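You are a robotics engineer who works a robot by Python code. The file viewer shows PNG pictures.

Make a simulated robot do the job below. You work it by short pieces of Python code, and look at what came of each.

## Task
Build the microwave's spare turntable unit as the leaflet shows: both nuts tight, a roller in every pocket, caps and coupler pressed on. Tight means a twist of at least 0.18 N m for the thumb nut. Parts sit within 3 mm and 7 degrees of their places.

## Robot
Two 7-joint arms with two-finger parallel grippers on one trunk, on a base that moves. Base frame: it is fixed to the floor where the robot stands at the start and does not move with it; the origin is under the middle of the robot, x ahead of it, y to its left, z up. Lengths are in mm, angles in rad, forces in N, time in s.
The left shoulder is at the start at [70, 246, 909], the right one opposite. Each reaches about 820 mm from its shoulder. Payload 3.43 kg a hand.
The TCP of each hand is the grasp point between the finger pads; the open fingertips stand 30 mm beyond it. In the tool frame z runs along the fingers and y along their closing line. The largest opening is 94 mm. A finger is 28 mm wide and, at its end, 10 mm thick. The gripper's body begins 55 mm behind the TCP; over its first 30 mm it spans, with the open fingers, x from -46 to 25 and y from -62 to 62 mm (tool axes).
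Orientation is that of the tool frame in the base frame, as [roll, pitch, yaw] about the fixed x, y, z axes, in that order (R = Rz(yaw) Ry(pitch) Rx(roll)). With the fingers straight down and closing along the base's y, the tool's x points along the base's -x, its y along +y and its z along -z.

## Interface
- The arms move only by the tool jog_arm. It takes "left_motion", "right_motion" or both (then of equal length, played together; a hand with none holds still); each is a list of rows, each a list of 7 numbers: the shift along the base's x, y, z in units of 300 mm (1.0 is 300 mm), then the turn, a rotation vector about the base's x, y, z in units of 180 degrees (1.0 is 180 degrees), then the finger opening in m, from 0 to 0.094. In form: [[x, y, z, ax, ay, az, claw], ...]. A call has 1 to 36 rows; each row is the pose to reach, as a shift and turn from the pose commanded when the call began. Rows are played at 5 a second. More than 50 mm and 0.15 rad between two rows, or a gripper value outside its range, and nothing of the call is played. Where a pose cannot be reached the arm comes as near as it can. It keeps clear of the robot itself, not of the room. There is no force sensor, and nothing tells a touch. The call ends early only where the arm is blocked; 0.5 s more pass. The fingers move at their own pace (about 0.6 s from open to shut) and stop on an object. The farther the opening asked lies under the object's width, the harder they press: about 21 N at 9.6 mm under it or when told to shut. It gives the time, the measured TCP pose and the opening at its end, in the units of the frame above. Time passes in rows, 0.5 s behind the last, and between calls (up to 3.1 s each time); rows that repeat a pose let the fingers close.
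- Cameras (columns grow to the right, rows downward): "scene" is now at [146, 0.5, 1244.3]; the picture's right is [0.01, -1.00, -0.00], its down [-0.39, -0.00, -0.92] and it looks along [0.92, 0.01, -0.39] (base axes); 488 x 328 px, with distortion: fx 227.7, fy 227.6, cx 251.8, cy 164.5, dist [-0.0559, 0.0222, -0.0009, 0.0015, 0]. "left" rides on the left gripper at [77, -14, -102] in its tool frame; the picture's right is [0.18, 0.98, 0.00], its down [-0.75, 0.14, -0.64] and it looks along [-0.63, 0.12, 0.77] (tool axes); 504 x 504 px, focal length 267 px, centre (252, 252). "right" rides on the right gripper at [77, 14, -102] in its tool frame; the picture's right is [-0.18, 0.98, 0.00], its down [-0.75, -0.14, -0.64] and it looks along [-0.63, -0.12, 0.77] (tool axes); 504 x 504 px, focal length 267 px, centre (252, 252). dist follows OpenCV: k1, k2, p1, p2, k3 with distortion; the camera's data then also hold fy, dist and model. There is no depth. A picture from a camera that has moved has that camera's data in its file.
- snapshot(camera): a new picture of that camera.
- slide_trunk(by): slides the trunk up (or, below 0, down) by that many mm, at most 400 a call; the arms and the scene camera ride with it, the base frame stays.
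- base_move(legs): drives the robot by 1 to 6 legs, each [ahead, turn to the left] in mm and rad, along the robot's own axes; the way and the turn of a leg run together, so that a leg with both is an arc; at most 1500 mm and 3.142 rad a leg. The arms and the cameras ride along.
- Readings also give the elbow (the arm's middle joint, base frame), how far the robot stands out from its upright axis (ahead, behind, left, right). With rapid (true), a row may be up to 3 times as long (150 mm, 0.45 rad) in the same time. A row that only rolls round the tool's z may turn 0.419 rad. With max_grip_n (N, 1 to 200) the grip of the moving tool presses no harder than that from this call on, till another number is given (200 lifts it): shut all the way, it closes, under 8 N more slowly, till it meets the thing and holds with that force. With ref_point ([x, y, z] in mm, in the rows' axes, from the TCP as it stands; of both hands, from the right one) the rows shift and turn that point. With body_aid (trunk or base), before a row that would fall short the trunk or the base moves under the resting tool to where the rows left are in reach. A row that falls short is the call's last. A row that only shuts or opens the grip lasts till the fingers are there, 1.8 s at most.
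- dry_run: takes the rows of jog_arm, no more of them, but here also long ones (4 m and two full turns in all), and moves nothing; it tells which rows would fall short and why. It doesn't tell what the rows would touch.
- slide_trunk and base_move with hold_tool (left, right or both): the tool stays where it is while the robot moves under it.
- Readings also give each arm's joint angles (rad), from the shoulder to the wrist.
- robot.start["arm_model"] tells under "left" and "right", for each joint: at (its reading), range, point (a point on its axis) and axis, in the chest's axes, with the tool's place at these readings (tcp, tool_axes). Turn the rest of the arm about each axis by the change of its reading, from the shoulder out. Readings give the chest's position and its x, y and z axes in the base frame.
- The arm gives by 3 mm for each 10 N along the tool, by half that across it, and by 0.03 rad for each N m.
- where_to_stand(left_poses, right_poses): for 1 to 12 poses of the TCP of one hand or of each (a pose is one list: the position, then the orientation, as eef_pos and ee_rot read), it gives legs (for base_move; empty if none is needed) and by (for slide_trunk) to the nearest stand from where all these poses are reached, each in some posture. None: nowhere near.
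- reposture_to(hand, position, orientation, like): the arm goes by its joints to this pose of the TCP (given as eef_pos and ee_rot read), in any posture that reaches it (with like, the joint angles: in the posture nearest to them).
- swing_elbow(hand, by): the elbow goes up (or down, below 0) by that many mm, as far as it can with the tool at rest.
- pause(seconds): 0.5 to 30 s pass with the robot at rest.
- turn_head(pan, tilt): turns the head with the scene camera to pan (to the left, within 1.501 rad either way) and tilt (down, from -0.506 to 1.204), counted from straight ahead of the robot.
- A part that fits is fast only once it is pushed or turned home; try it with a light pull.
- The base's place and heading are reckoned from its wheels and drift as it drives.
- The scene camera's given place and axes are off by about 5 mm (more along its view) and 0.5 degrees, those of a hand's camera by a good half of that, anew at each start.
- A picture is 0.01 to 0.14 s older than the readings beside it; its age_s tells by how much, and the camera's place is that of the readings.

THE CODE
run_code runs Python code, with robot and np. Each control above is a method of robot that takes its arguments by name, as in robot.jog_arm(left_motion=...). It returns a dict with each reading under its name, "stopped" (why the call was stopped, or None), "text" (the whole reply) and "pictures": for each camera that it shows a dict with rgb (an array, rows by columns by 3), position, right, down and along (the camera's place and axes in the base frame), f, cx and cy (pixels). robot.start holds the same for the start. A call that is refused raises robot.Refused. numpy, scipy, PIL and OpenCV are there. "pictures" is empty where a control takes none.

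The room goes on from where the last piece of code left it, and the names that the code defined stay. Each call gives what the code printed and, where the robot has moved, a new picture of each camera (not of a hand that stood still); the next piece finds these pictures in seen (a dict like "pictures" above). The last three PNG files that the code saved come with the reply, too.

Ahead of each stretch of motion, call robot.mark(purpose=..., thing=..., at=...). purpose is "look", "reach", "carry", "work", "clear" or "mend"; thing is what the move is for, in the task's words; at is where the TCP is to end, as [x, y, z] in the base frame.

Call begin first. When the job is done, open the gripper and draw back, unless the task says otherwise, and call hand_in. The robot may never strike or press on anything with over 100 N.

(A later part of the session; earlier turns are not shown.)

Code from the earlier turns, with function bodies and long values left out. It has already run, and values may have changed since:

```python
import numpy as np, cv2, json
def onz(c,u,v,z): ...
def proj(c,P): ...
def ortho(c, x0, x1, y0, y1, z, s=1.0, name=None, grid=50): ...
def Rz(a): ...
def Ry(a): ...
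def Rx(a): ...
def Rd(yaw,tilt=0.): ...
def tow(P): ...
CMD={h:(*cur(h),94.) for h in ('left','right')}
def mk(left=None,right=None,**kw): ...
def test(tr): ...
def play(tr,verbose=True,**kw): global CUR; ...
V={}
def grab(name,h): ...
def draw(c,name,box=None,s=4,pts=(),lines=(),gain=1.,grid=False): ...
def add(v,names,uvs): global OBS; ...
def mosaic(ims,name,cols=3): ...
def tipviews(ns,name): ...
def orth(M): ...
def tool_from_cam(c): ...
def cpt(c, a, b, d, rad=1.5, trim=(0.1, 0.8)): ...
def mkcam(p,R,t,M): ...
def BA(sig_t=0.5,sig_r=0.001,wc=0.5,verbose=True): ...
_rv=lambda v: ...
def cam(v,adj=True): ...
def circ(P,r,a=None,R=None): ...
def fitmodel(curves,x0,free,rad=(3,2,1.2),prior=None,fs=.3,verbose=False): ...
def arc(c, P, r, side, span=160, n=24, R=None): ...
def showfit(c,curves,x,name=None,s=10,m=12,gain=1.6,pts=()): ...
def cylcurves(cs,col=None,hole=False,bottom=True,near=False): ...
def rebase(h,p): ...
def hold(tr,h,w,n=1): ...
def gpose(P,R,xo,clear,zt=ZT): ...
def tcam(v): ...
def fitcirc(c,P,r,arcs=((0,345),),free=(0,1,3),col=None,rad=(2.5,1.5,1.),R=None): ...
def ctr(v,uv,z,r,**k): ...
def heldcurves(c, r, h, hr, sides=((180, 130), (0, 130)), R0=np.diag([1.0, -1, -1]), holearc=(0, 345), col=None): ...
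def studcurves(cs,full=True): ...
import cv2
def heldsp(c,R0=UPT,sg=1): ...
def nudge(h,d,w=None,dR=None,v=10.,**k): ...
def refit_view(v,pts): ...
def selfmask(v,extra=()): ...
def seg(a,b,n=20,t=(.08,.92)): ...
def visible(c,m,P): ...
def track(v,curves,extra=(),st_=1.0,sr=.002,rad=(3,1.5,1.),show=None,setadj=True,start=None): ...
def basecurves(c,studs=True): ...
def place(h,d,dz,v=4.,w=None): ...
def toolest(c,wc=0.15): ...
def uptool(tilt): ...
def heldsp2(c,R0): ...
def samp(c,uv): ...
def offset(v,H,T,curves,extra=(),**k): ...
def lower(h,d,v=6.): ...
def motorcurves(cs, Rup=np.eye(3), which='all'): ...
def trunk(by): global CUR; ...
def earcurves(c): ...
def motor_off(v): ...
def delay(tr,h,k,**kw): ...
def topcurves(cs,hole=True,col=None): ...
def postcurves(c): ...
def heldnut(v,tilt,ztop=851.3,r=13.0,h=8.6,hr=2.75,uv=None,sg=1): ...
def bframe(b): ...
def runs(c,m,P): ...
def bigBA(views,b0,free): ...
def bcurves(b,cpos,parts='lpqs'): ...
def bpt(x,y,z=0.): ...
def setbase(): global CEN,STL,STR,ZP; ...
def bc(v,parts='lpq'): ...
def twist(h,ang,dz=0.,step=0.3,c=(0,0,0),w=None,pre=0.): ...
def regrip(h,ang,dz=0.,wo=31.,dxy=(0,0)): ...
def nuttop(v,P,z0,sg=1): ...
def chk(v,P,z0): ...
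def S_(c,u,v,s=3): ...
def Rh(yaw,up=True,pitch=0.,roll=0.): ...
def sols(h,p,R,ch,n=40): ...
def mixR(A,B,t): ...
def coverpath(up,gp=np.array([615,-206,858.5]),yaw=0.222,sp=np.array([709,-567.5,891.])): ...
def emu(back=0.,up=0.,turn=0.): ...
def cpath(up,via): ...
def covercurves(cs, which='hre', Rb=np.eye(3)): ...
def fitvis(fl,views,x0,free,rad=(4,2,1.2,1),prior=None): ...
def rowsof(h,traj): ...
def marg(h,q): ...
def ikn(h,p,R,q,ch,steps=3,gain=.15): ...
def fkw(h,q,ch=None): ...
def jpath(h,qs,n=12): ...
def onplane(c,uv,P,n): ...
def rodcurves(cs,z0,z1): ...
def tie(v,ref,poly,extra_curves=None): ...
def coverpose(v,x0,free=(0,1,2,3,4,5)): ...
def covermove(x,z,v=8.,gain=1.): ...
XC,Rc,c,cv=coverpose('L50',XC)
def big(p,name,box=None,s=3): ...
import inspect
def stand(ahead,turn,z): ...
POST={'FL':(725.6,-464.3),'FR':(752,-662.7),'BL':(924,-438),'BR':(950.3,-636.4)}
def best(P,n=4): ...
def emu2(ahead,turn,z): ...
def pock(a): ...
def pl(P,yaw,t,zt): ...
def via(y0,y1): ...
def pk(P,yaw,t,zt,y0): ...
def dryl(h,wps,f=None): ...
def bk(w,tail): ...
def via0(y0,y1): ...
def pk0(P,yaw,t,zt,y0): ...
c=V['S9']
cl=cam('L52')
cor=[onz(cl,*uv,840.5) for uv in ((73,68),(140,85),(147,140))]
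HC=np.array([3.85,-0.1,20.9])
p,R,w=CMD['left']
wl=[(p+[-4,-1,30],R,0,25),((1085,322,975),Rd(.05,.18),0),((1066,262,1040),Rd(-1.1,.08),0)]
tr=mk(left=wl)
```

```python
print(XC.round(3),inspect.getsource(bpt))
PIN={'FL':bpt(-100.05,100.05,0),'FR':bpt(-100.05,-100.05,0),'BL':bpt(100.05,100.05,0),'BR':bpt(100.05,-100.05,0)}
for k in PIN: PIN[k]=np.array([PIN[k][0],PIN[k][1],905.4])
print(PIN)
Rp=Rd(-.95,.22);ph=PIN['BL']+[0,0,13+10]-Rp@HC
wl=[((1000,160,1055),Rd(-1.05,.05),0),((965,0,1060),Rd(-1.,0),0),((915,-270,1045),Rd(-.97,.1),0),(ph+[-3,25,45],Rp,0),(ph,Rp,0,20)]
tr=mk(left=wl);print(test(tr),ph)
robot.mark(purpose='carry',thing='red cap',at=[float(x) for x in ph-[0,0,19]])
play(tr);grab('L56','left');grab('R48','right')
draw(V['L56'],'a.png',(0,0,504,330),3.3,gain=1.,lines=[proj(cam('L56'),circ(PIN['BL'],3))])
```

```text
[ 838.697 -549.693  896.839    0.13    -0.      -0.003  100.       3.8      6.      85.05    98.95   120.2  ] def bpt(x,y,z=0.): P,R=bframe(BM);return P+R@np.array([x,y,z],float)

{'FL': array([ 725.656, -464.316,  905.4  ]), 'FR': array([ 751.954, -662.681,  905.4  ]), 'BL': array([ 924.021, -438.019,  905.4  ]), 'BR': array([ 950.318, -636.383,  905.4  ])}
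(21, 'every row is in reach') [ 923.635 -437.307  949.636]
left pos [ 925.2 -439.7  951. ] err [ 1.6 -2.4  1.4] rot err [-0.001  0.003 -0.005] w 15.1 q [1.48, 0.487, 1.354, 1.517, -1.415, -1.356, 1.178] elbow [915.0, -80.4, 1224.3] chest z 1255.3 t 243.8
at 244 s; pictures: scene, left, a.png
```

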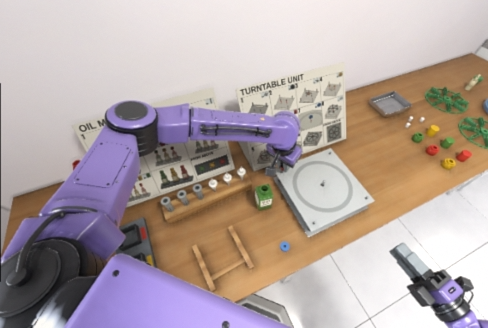

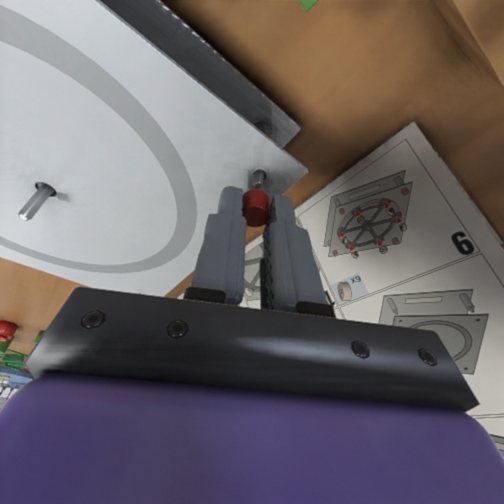

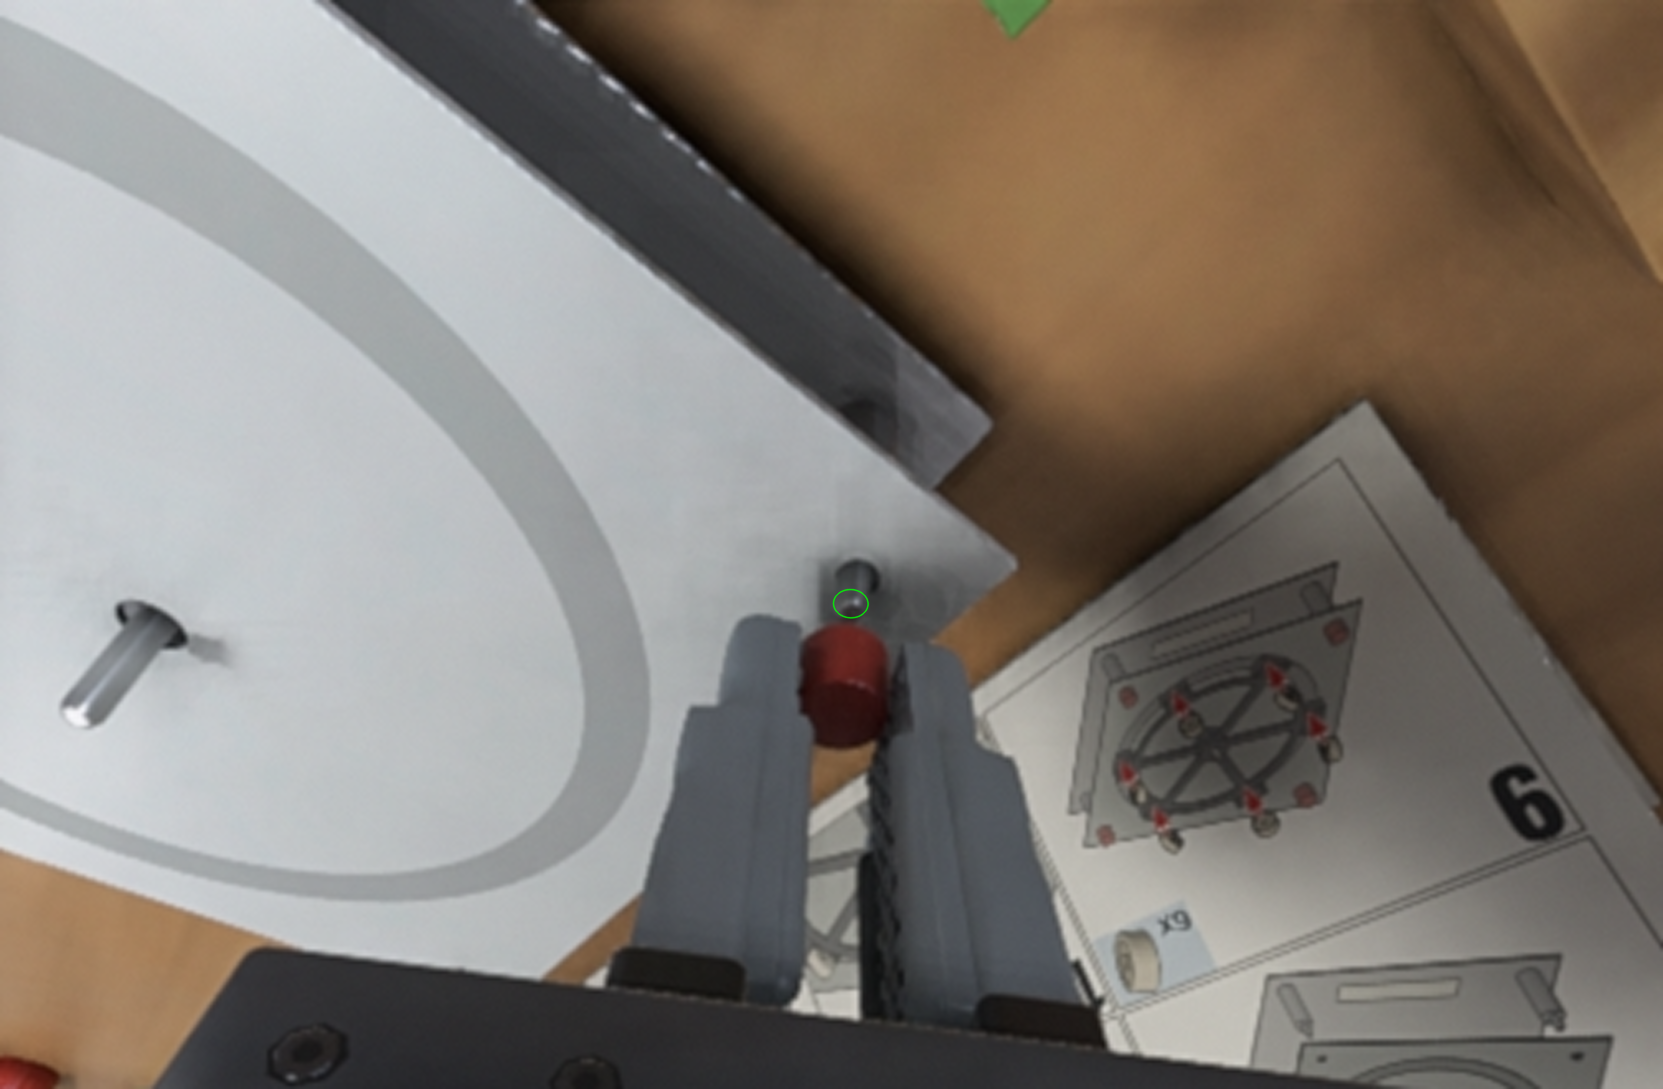

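```python
def cc(which='re'): return [(P,None,w) for P,w in covercurves(None,which)(XC)]
def capmask(H,tilt): U=uptool(tilt);return np.vstack([circ(H,9,R=U),circ(H-13*U[:,2],9,R=U)])
def capfit(v,H,tilt,free=(0,1)):
    tc=tcam(v);U=uptool(tilt)
    def f(x):
        P=H+U@np.array([x[0],x[1],x[2]]);Um=Ry(x[3])@U
        return [(tc,arc(tc,P,7.9,180,70,12,Um),None,1),(tc,arc(tc,P-12.8*Um[:,2],7.9,0,100,16,Um),None,1),(tc,arc(tc,P,7.9,0,90,14,Um),None,.5)]
    x,_=fitmodel(f,[0,0,0,0],free,rad=(2,1.2,1));return x,f
def pinlines(c,T,r=3.,zc=896.8):
    return [proj(c,circ(T-[0,0,1.],r)),proj(c,circ(T,r-1)),proj(c,arc(c,np.array([T[0],T[1],zc]),r,0,180))]
for v in ('L54','L55','L56'): print(v,capfit(v,HC,.22)[0].round(2),capfit(v,HC,.22,(0,1,3))[0].round(3))
d=offset('L56',HC,PIN['BL']+[0,0,13],cc(),[capmask(HC,.22)],show='b.png')
c=cam('L56');x,f=capfit('L56',HC,.22)
mosaic([draw(c,None,(235,160,285,230),14,gain=1.2),draw(c,None,(235,160,285,230),14,gain=1.2,lines=pinlines(c,PIN['BL'])+[proj(a,b) for a,b,_,_ in f(x)])],'a.png',2)
```

```text
L54 [0.31 0.09 0.   0.  ] [ 0.276  0.119  0.    -0.014]
L55 [ 0.4  -0.07  0.    0.  ] [ 0.506 -0.058  0.     0.019]
L56 [0.43 0.01 0.   0.  ] [ 0.805 -0.013  0.     0.048]
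rms 0.115 med 0.071
L56 track [-0.09  0.37 -0.65 -3.22  1.46  1.12] 121 adj-cmd [ 1.4  -2.13  0.64] to go [ -1.3    2.22 -10.64]
at 244 s; pictures: b.png, a.png
```

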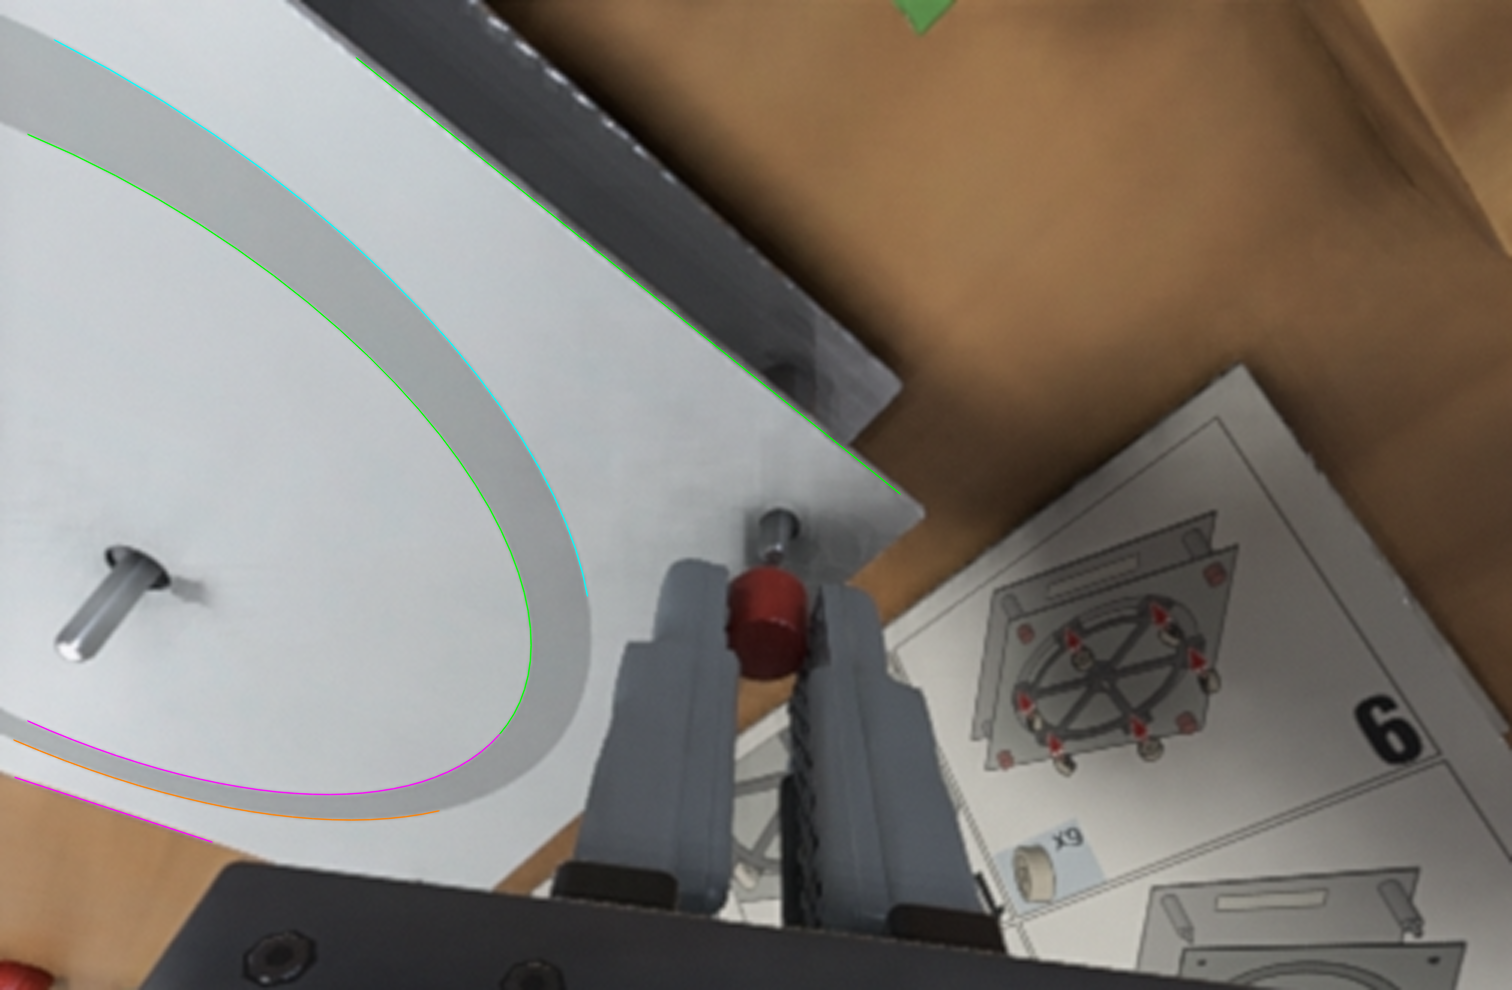

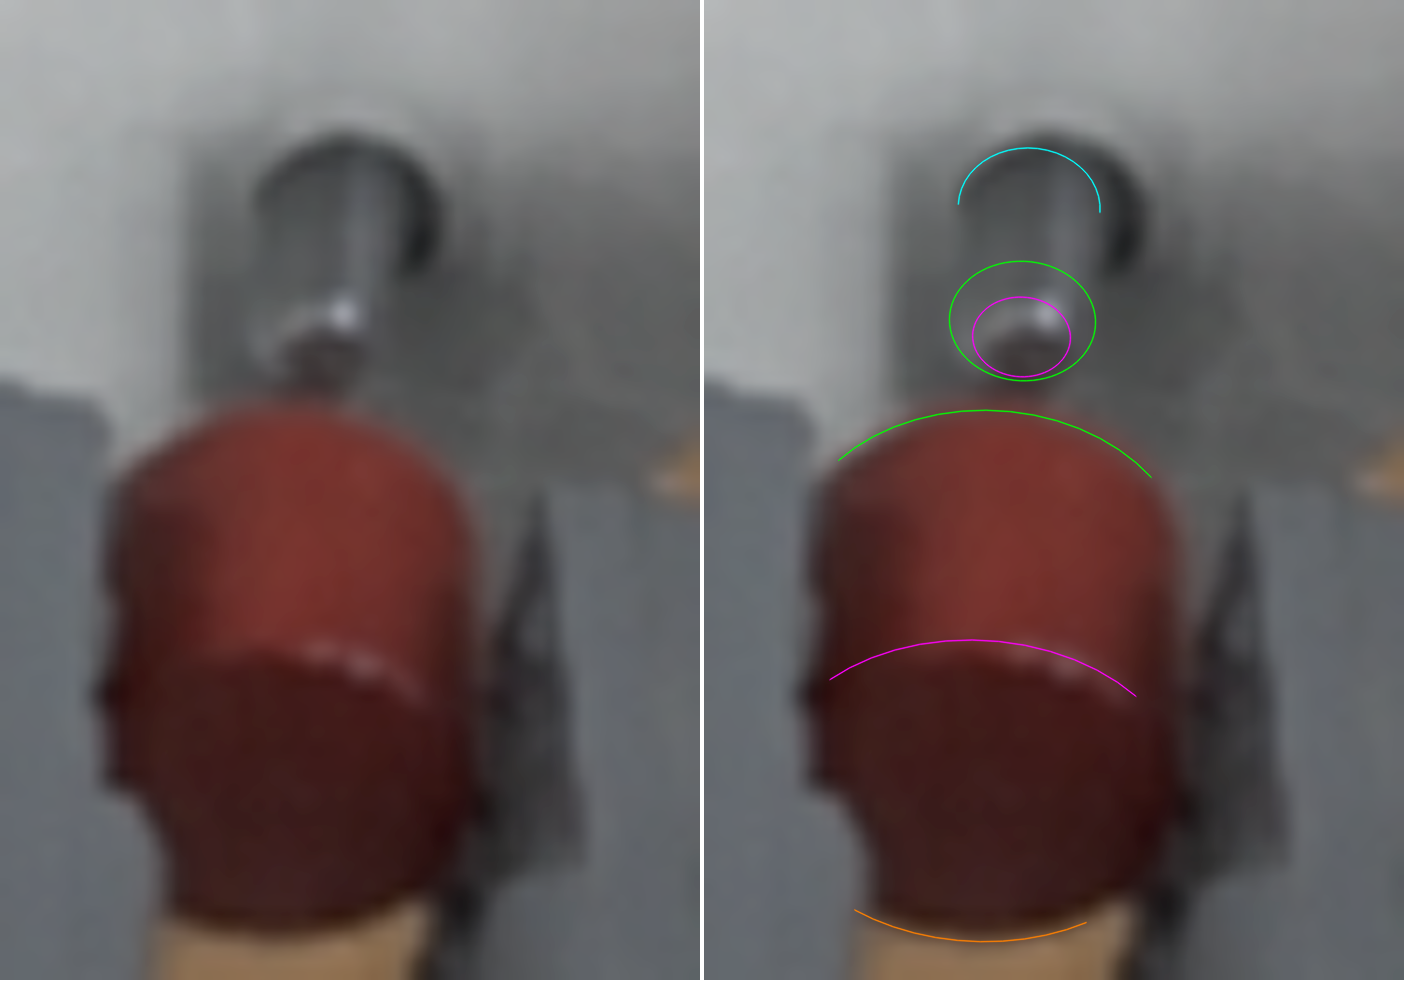

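```python
HC=HC+.25*uptool(.22)[:,0]
d=offset('L56',HC,PIN['BL']+[.1,.05,13],cc(),[capmask(HC,.22)])
play(lower('left',d+[0,0,2.]));grab('L57','left')
d=offset('L57',HC,PIN['BL']+[.1,.05,13],cc(),[capmask(HC,.22)])
c=cam('L57');x,f=capfit('L57',HC,.22);print(x)
mosaic([draw(c,None,(235,160,285,230),14,gain=1.2),draw(c,None,(235,160,285,230),14,gain=1.2,lines=pinlines(c,PIN['BL'])+[proj(a,b) for a,b,_,_ in f(x)])],'a.png',2)
```

```text
L56 track [-0.09  0.37 -0.65 -3.22  1.46  1.12] 121 adj-cmd [ 1.4  -2.13  0.64] to go [ -1.35   2.48 -10.64]
left pos [ 921.4 -434.8  942.4] err [-0.9  0.   1.4] rot err [-0.001  0.003 -0.005] w 15.1 q [1.47, 0.494, 1.34, 1.527, -1.436, -1.333, 1.182] elbow [910.0, -79.6, 1224.1] chest z 1255.3 t 245.0
L57 track [ 1.38 -0.21 -1.51 -2.56  1.66  2.1 ] 114 adj-cmd [ 0.78 -0.23 -0.32] to go [ 0.63 -1.92 -1.04]
[ 0.108 -0.011  0.     0.   ]
at 245 s; pictures: scene, left, a.png
```

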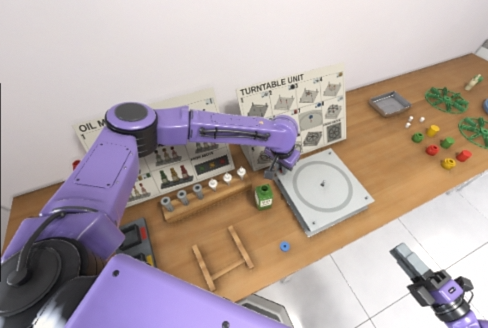

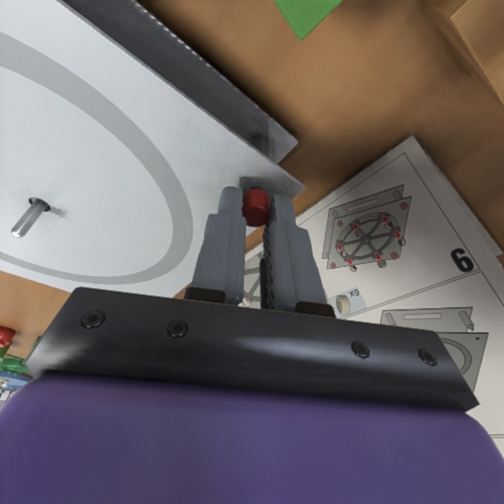

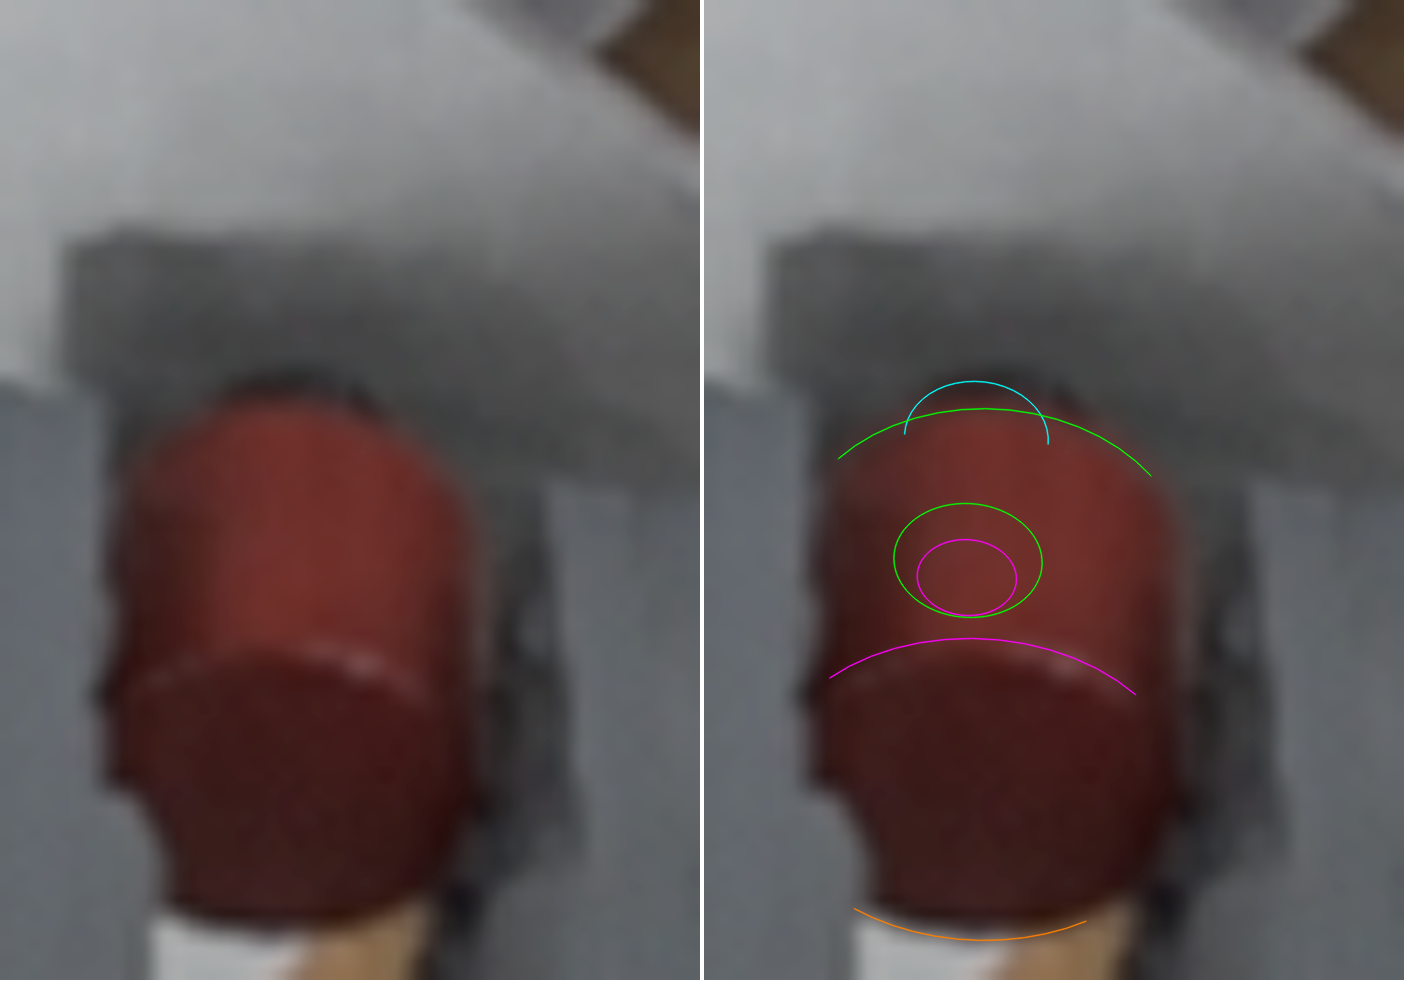

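```python
def cc(which='re',n=120):
    x=XC;R=Rz(x[3])@Ry(x[4])@Rx(x[5]);P=x[:3];W=lambda a:P+np.array(a,float)@R.T
    L=[(circ(P,x[k],np.linspace(0,2*np.pi,140),R),None,1.) for k in (9,10)] if 'r' in which else []
    q=[W([a*x[11],b*x[11],0]) for a,b in ((-1,-1),(-1,1),(1,1),(1,-1))]
    if 'e' in which: L+=[(seg(q[i],q[(i+1)%4],n,(.008,.992)),None,.6) for i in range(4)]
    return L
def selfmask(v,extra=(),tight=True):
    c=V[v];tc=tcam(v);m=np.zeros((504,504),np.uint8);w=c['w']
    poly=[(78,284),(437,328),(482,404),(504,430),(504,504),(0,504),(0,400),(22,360)] if c['hand']=='left' else [(72,323),(432,281),(484,358),(504,400),(504,504),(0,504),(0,440),(32,397)]
    cv2.fillPoly(m,[np.array(poly,np.int32)],1)
    for s in (-1,1):
        for (y0,y1,z0,z1,xh) in ((-.5,11.5,4,31,14.5),(-1,17,-45,5,15),(-1,26,-62,-38,19)):
            P=np.array([[x,s*(w/2+y),z] for x in (-xh,xh) for y in (y0,y1) for z in (z0,z1)],float)
            cv2.fillConvexPoly(m,cv2.convexHull(proj(tc,P).round().astype(np.int32)),1)
    for P in extra: cv2.fillConvexPoly(m,cv2.convexHull(proj(tc,P).round().astype(np.int32)),1)
    return cv2.dilate(m,np.ones((5,5),np.uint8))
grab('L58','left')
for v in ('L56','L57','L58'):
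    print(V[v]['p'],tool_from_cam(V[v])[0].round(2),V[v].get('age_s'))
    d=offset(v,HC,PIN['BL']+[.1,.05,13],cc(),[capmask(HC,.22)],show='b.png')
```

```text
[ 925.2 -439.7  951. ] [ 924.68 -440.39  950.53] 0.027
rms 0.119 med 0.072
L56 track [-0.04  0.39 -0.59 -2.96  2.2   0.87] 253 adj-cmd [ 1.45 -2.1   0.7 ] to go [ -1.38   2.44 -10.7 ]
[ 921.4 -434.8  942.4] [ 923.31 -435.16  940.96] 0.031
rms 0.125 med 0.072
L57 track [ 1.37 -0.22 -1.63 -3.35  1.66  2.37] 233 adj-cmd [ 0.77 -0.24 -0.44] to go [ 0.64 -1.89 -0.92]
[ 921.4 -434.8  942.4] [ 923.31 -435.16  940.96] 0.031
rms 0.125 med 0.074
L58 track [ 1.38 -0.22 -1.63 -3.34  1.71  2.27] 233 adj-cmd [ 0.78 -0.25 -0.44] to go [ 0.63 -1.89 -0.92]
at 245 s; pictures: b.png
```

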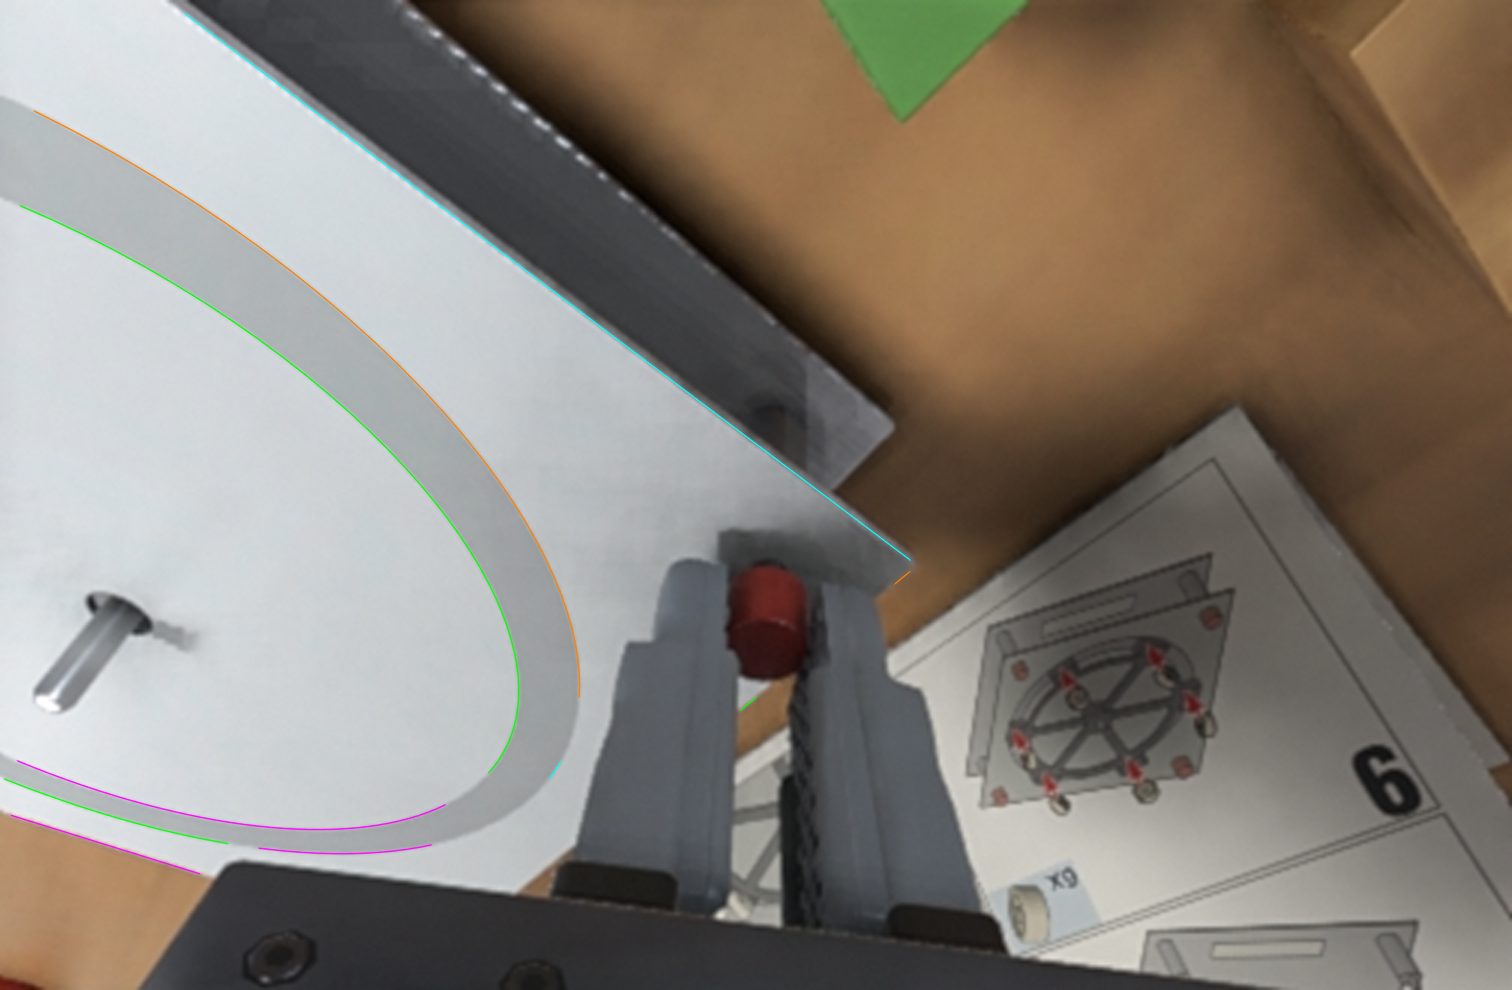

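```python
p,R,w=CMD['left'];dd=np.array([d[0],d[1],0])
tr=mk(left=[(p+dd*.6+[0,0,.3],R,0,1.3),(p+dd,R,0,1.),(p+dd+[0,0,-2],R,0,2.),(p+dd+[0,0,-12.5],R,0,3.6)],blend=0,ease=False);print(len(tr['left']))
robot.mark(purpose='work',thing='red cap',at=[float(x) for x in p+dd+[0,0,-9.5]])
play(tr);grab('L59','left')
def capstate(v,H,tilt,T):
    d=offset(v,H,T+[0,0,13-8.6],cc(),[capmask(H,tilt)])
    x,f=capfit(v,H,tilt,(1,2));x2,_=capfit(v,H,tilt,(1,2,3));print('slip up',x[2].round(2),'with lean',x2.round(3),'cap bottom above cover',(-d[2]+x[2]).round(2))
    c=cam(v);mosaic([draw(c,None,(225,160,295,240),11,gain=1.3),draw(c,None,(225,160,295,240),11,gain=1.3,lines=[proj(a,b) for a,b,_,_ in f(x)])],'a.png',2)
capstate('L59',HC,.22,PIN['BL'])
```

```text
6
left pos [ 923.  -436.7  932.1] err [0.1 0.  3.6] rot err [-0.004  0.001 -0.003] w 15.1 q [1.457, 0.48, 1.328, 1.504, -1.454, -1.307, 1.171] elbow [911.2, -82.3, 1218.2] chest z 1255.4 t 246.6
L59 track [ 0.76  0.05 -1.11 -2.27  1.62  1.58] 203 adj-cmd [ 0.75 -0.04  2.46] to go [-0.12 -0.23  0.08]
slip up 0.18 with lean [ 0.    -0.178  0.714  0.065] cap bottom above cover 0.11
at 247 s; pictures: scene, left, a.png
```

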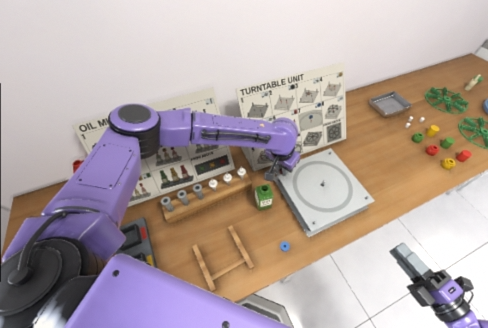

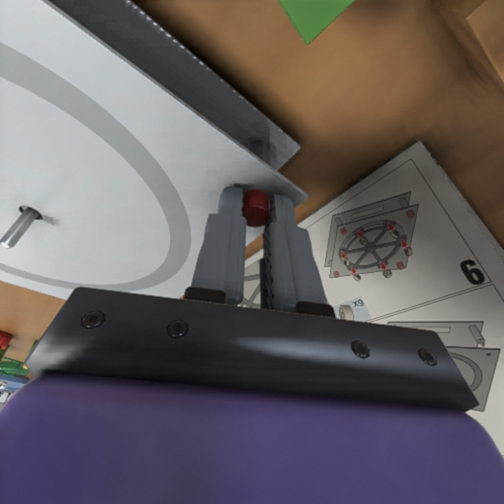

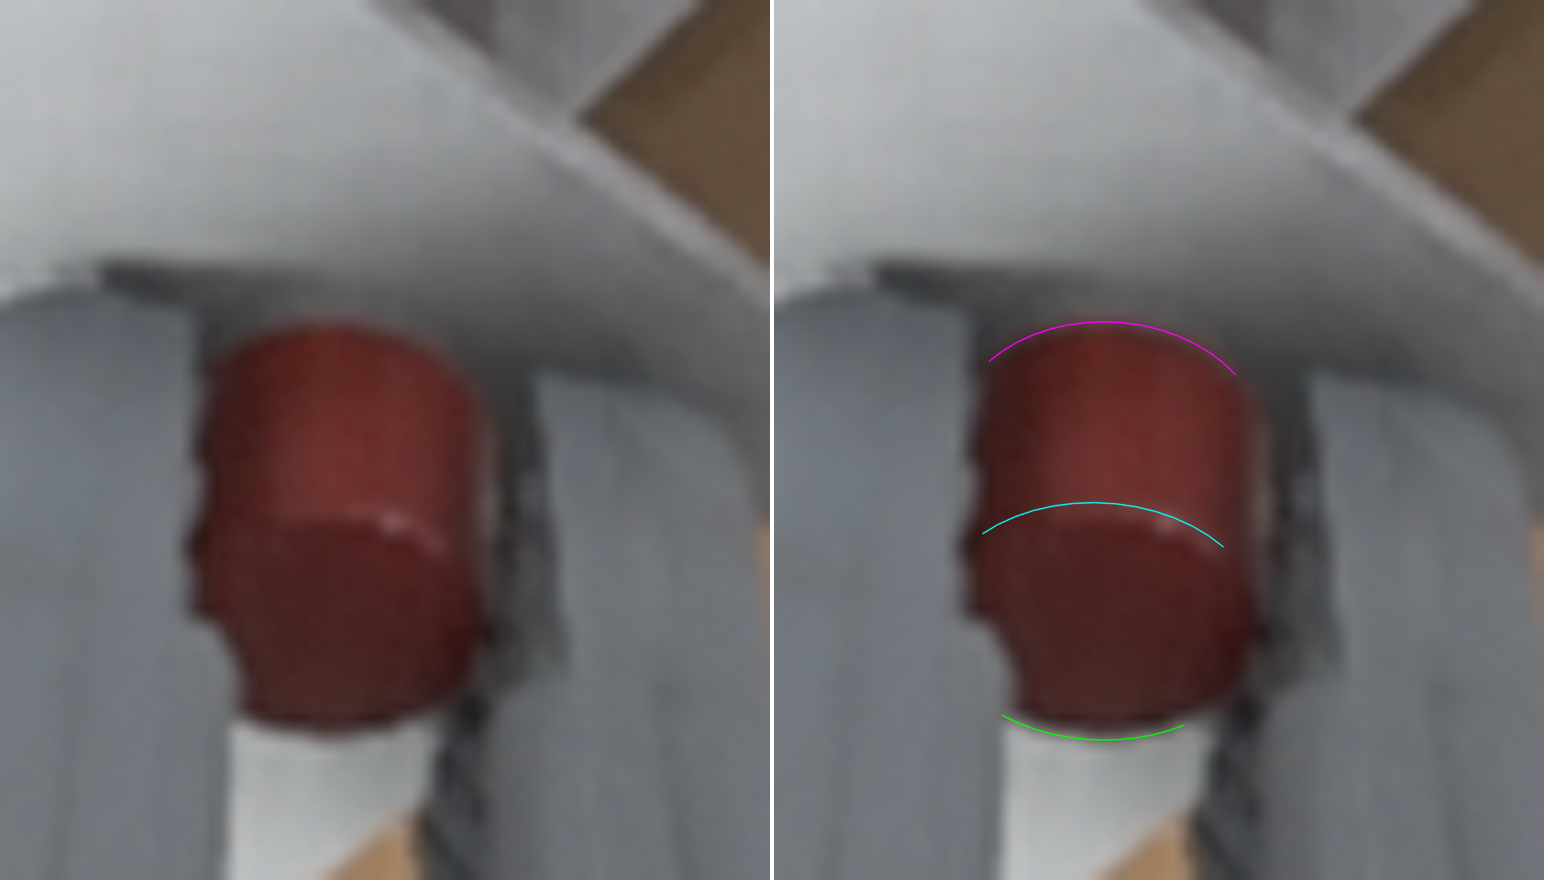

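```python
p,R,w=CMD['left'];zseat=p[2]+2.9
play({'left':[(p+[0,0,-2.2],R,0),(p+[0,0,-4.2],R,0)]});grab('L60','left');capstate('L60',HC,.22,PIN['BL'])
```

```text
left pos [ 922.9 -436.7  932.1] err [-0.   0.   7.8] rot err [-0.005 -0.002 -0.003] w 15.0 q [1.442, 0.48, 1.346, 1.499, -1.466, -1.316, 1.171] elbow [908.4, -83.1, 1216.9] chest z 1255.9 t 247.4
L60 track [ 0.96  0.   -1.   -2.91  1.7   0.94] 203 adj-cmd [ 0.79 -0.03  6.75] to go [-0.2  -0.19 -0.02]
slip up 0.16 with lean [ 0.    -0.161  0.739  0.07 ] cap bottom above cover 0.18
at 247 s; pictures: scene, a.png
```

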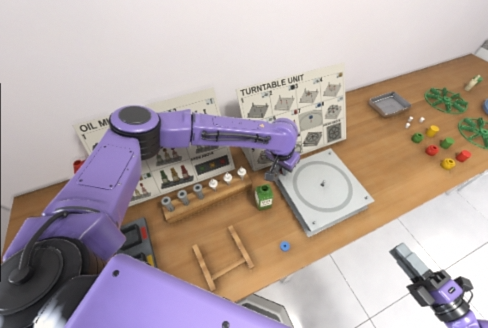

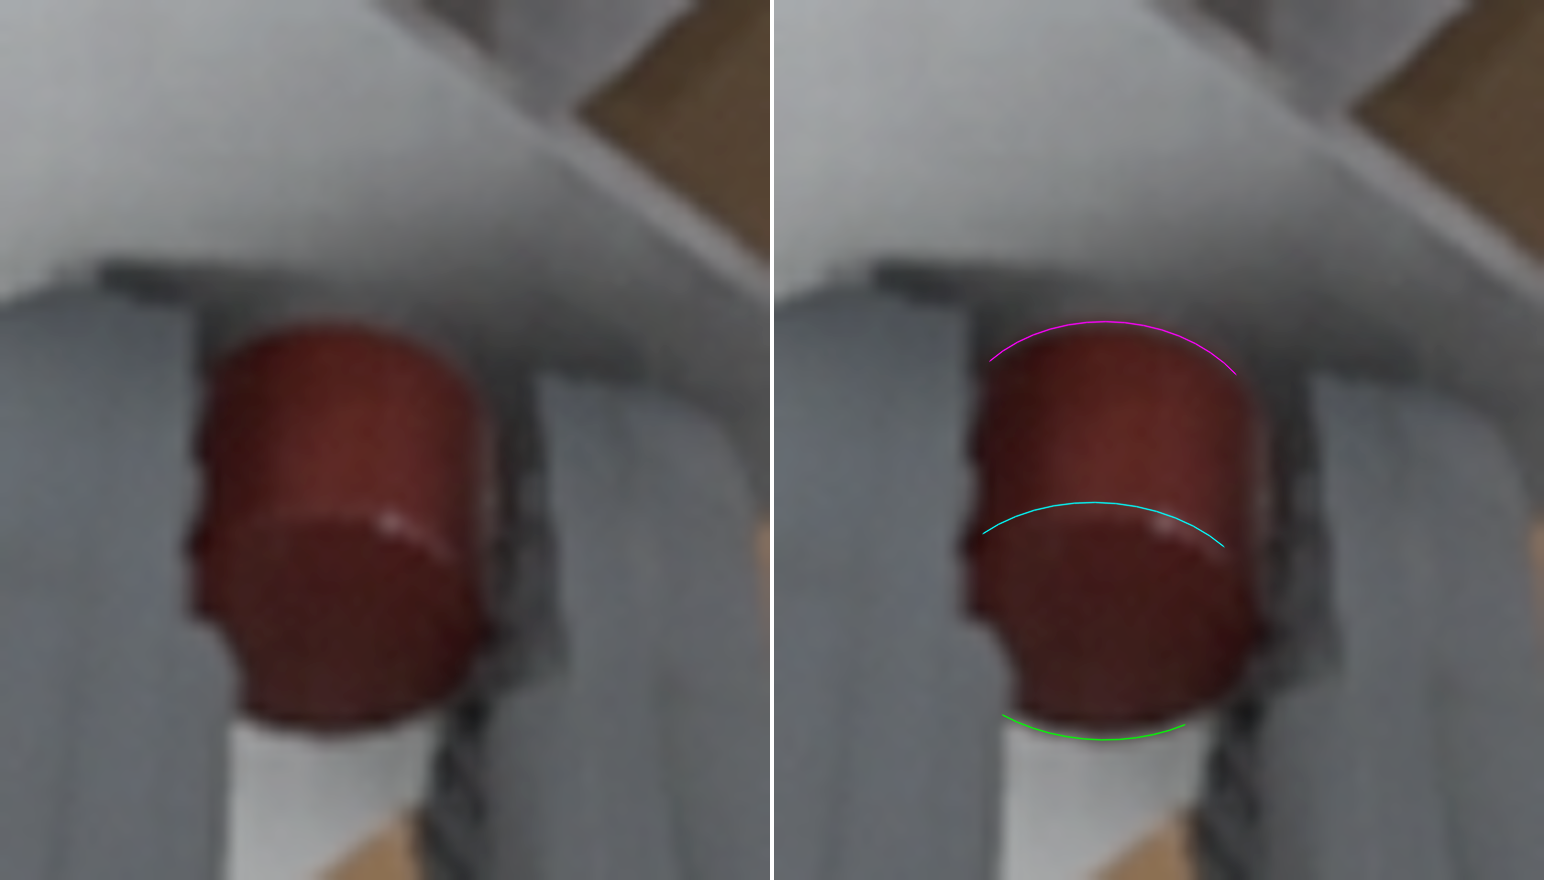

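```python
p,R,w=CMD['left'];q=p.copy();q[2]=zseat+2.0
play({'left':[(p+[0,0,5],R,0),(q,R,0)]});grab('L61','left');capstate('L61',HC,.22,PIN['BL'])
```

```text
left pos [ 923.1 -436.8  932.1] err [ 0.2 -0.1 -1.3] rot err [-0.001  0.003 -0.005] w 15.0 q [1.447, 0.482, 1.342, 1.504, -1.457, -1.319, 1.173] elbow [910.5, -81.2, 1216.6] chest z 1256.6 t 248.2
L61 track [ 0.79 -0.03 -0.9  -2.65  0.43  1.61] 202 adj-cmd [ 1.   -0.17 -2.34] to go [-0.32 -0.13 -0.02]
slip up 0.2 with lean [ 0.    -0.161  0.759  0.068] cap bottom above cover 0.23
at 248 s; pictures: scene, a.png
```

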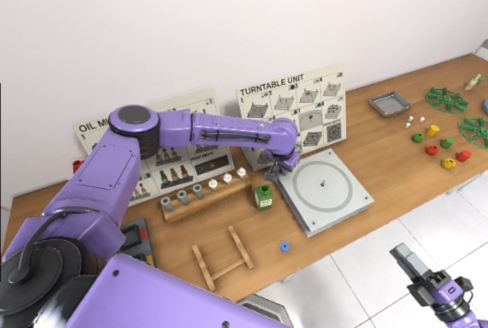

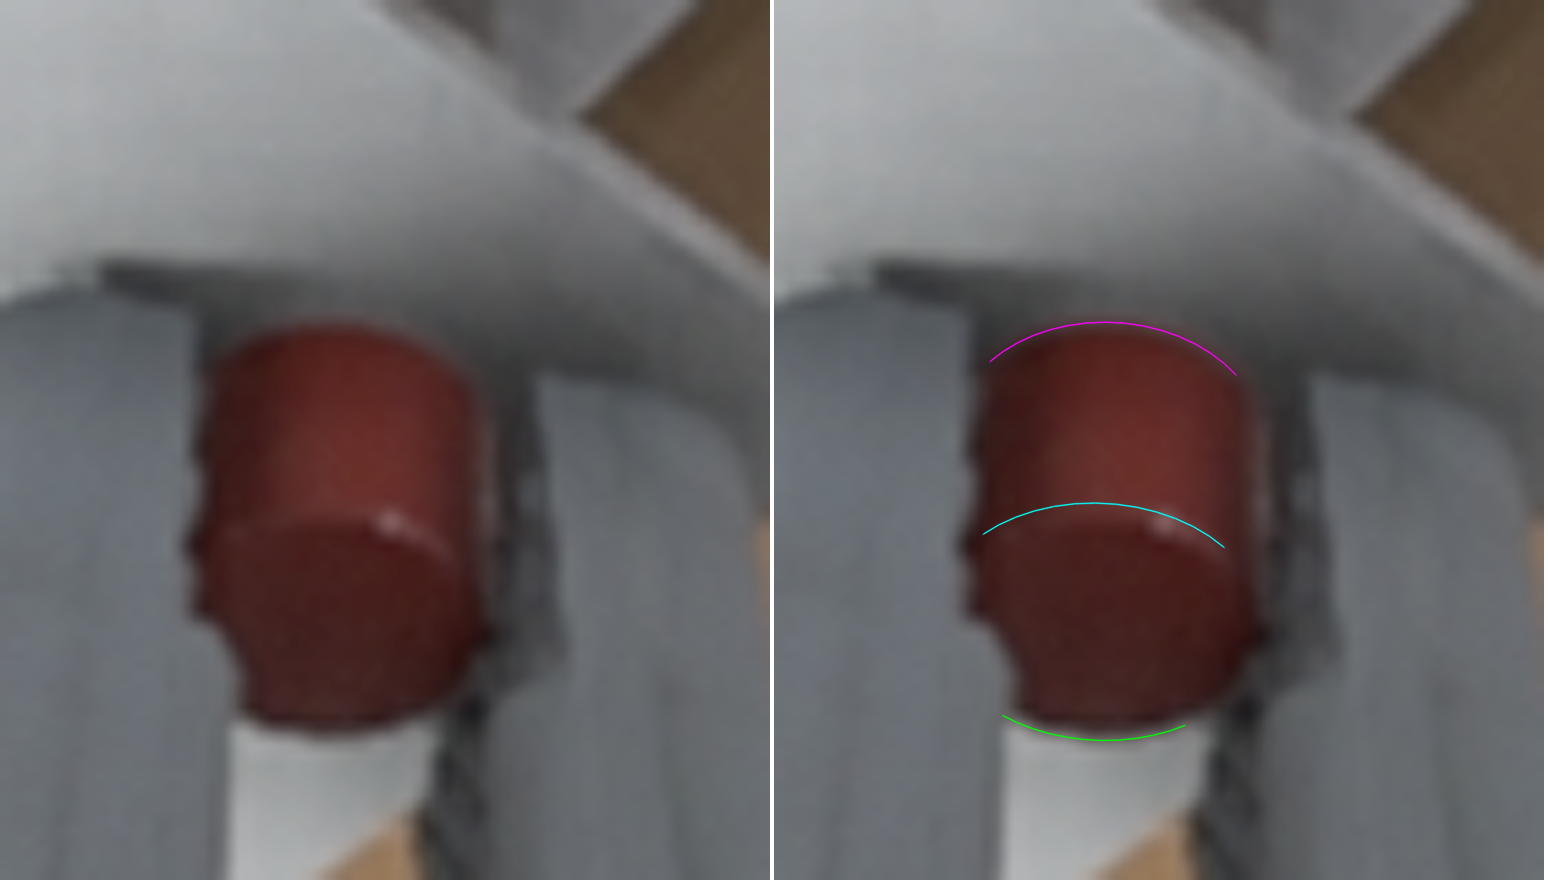

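```python
c=cam('L55')
for P in ((1068,172),(901,195)):
    P=onz(c,211,179.3,853.3)[:2] if P[0]>1000 else P
    cv=cylcurves([c],near=False);x,_=fitmodel(cv,[*P,853.3,7.9,12.8],[0,1],verbose=True);print(x,tow(x[:3]))
    if P[0]>1000:C4=x[:2]
mosaic([draw(V['L55'],None,(100,100,240,240),6,gain=1.6,grid=True),draw(V['L6'],None,(105,120,245,260),6,gain=1.4,grid=True),draw(V['L55'],None,(220,130,330,250),7,gain=1.6,grid=True),draw(V['L52'],None,(0,60,170,230),5,gain=1.4,grid=True)],'a.png',2)
```

```text
rms 0.173 med 0.125
[1068.729  174.451  853.3      7.9     12.8  ] [ 516.03  -308.017  853.3  ]
rms 0.178 med 0.071
[901.114 194.073 853.3     7.9    12.8  ] [ 352.75  -265.361  853.3  ]
at 248 s; pictures: a.png
```

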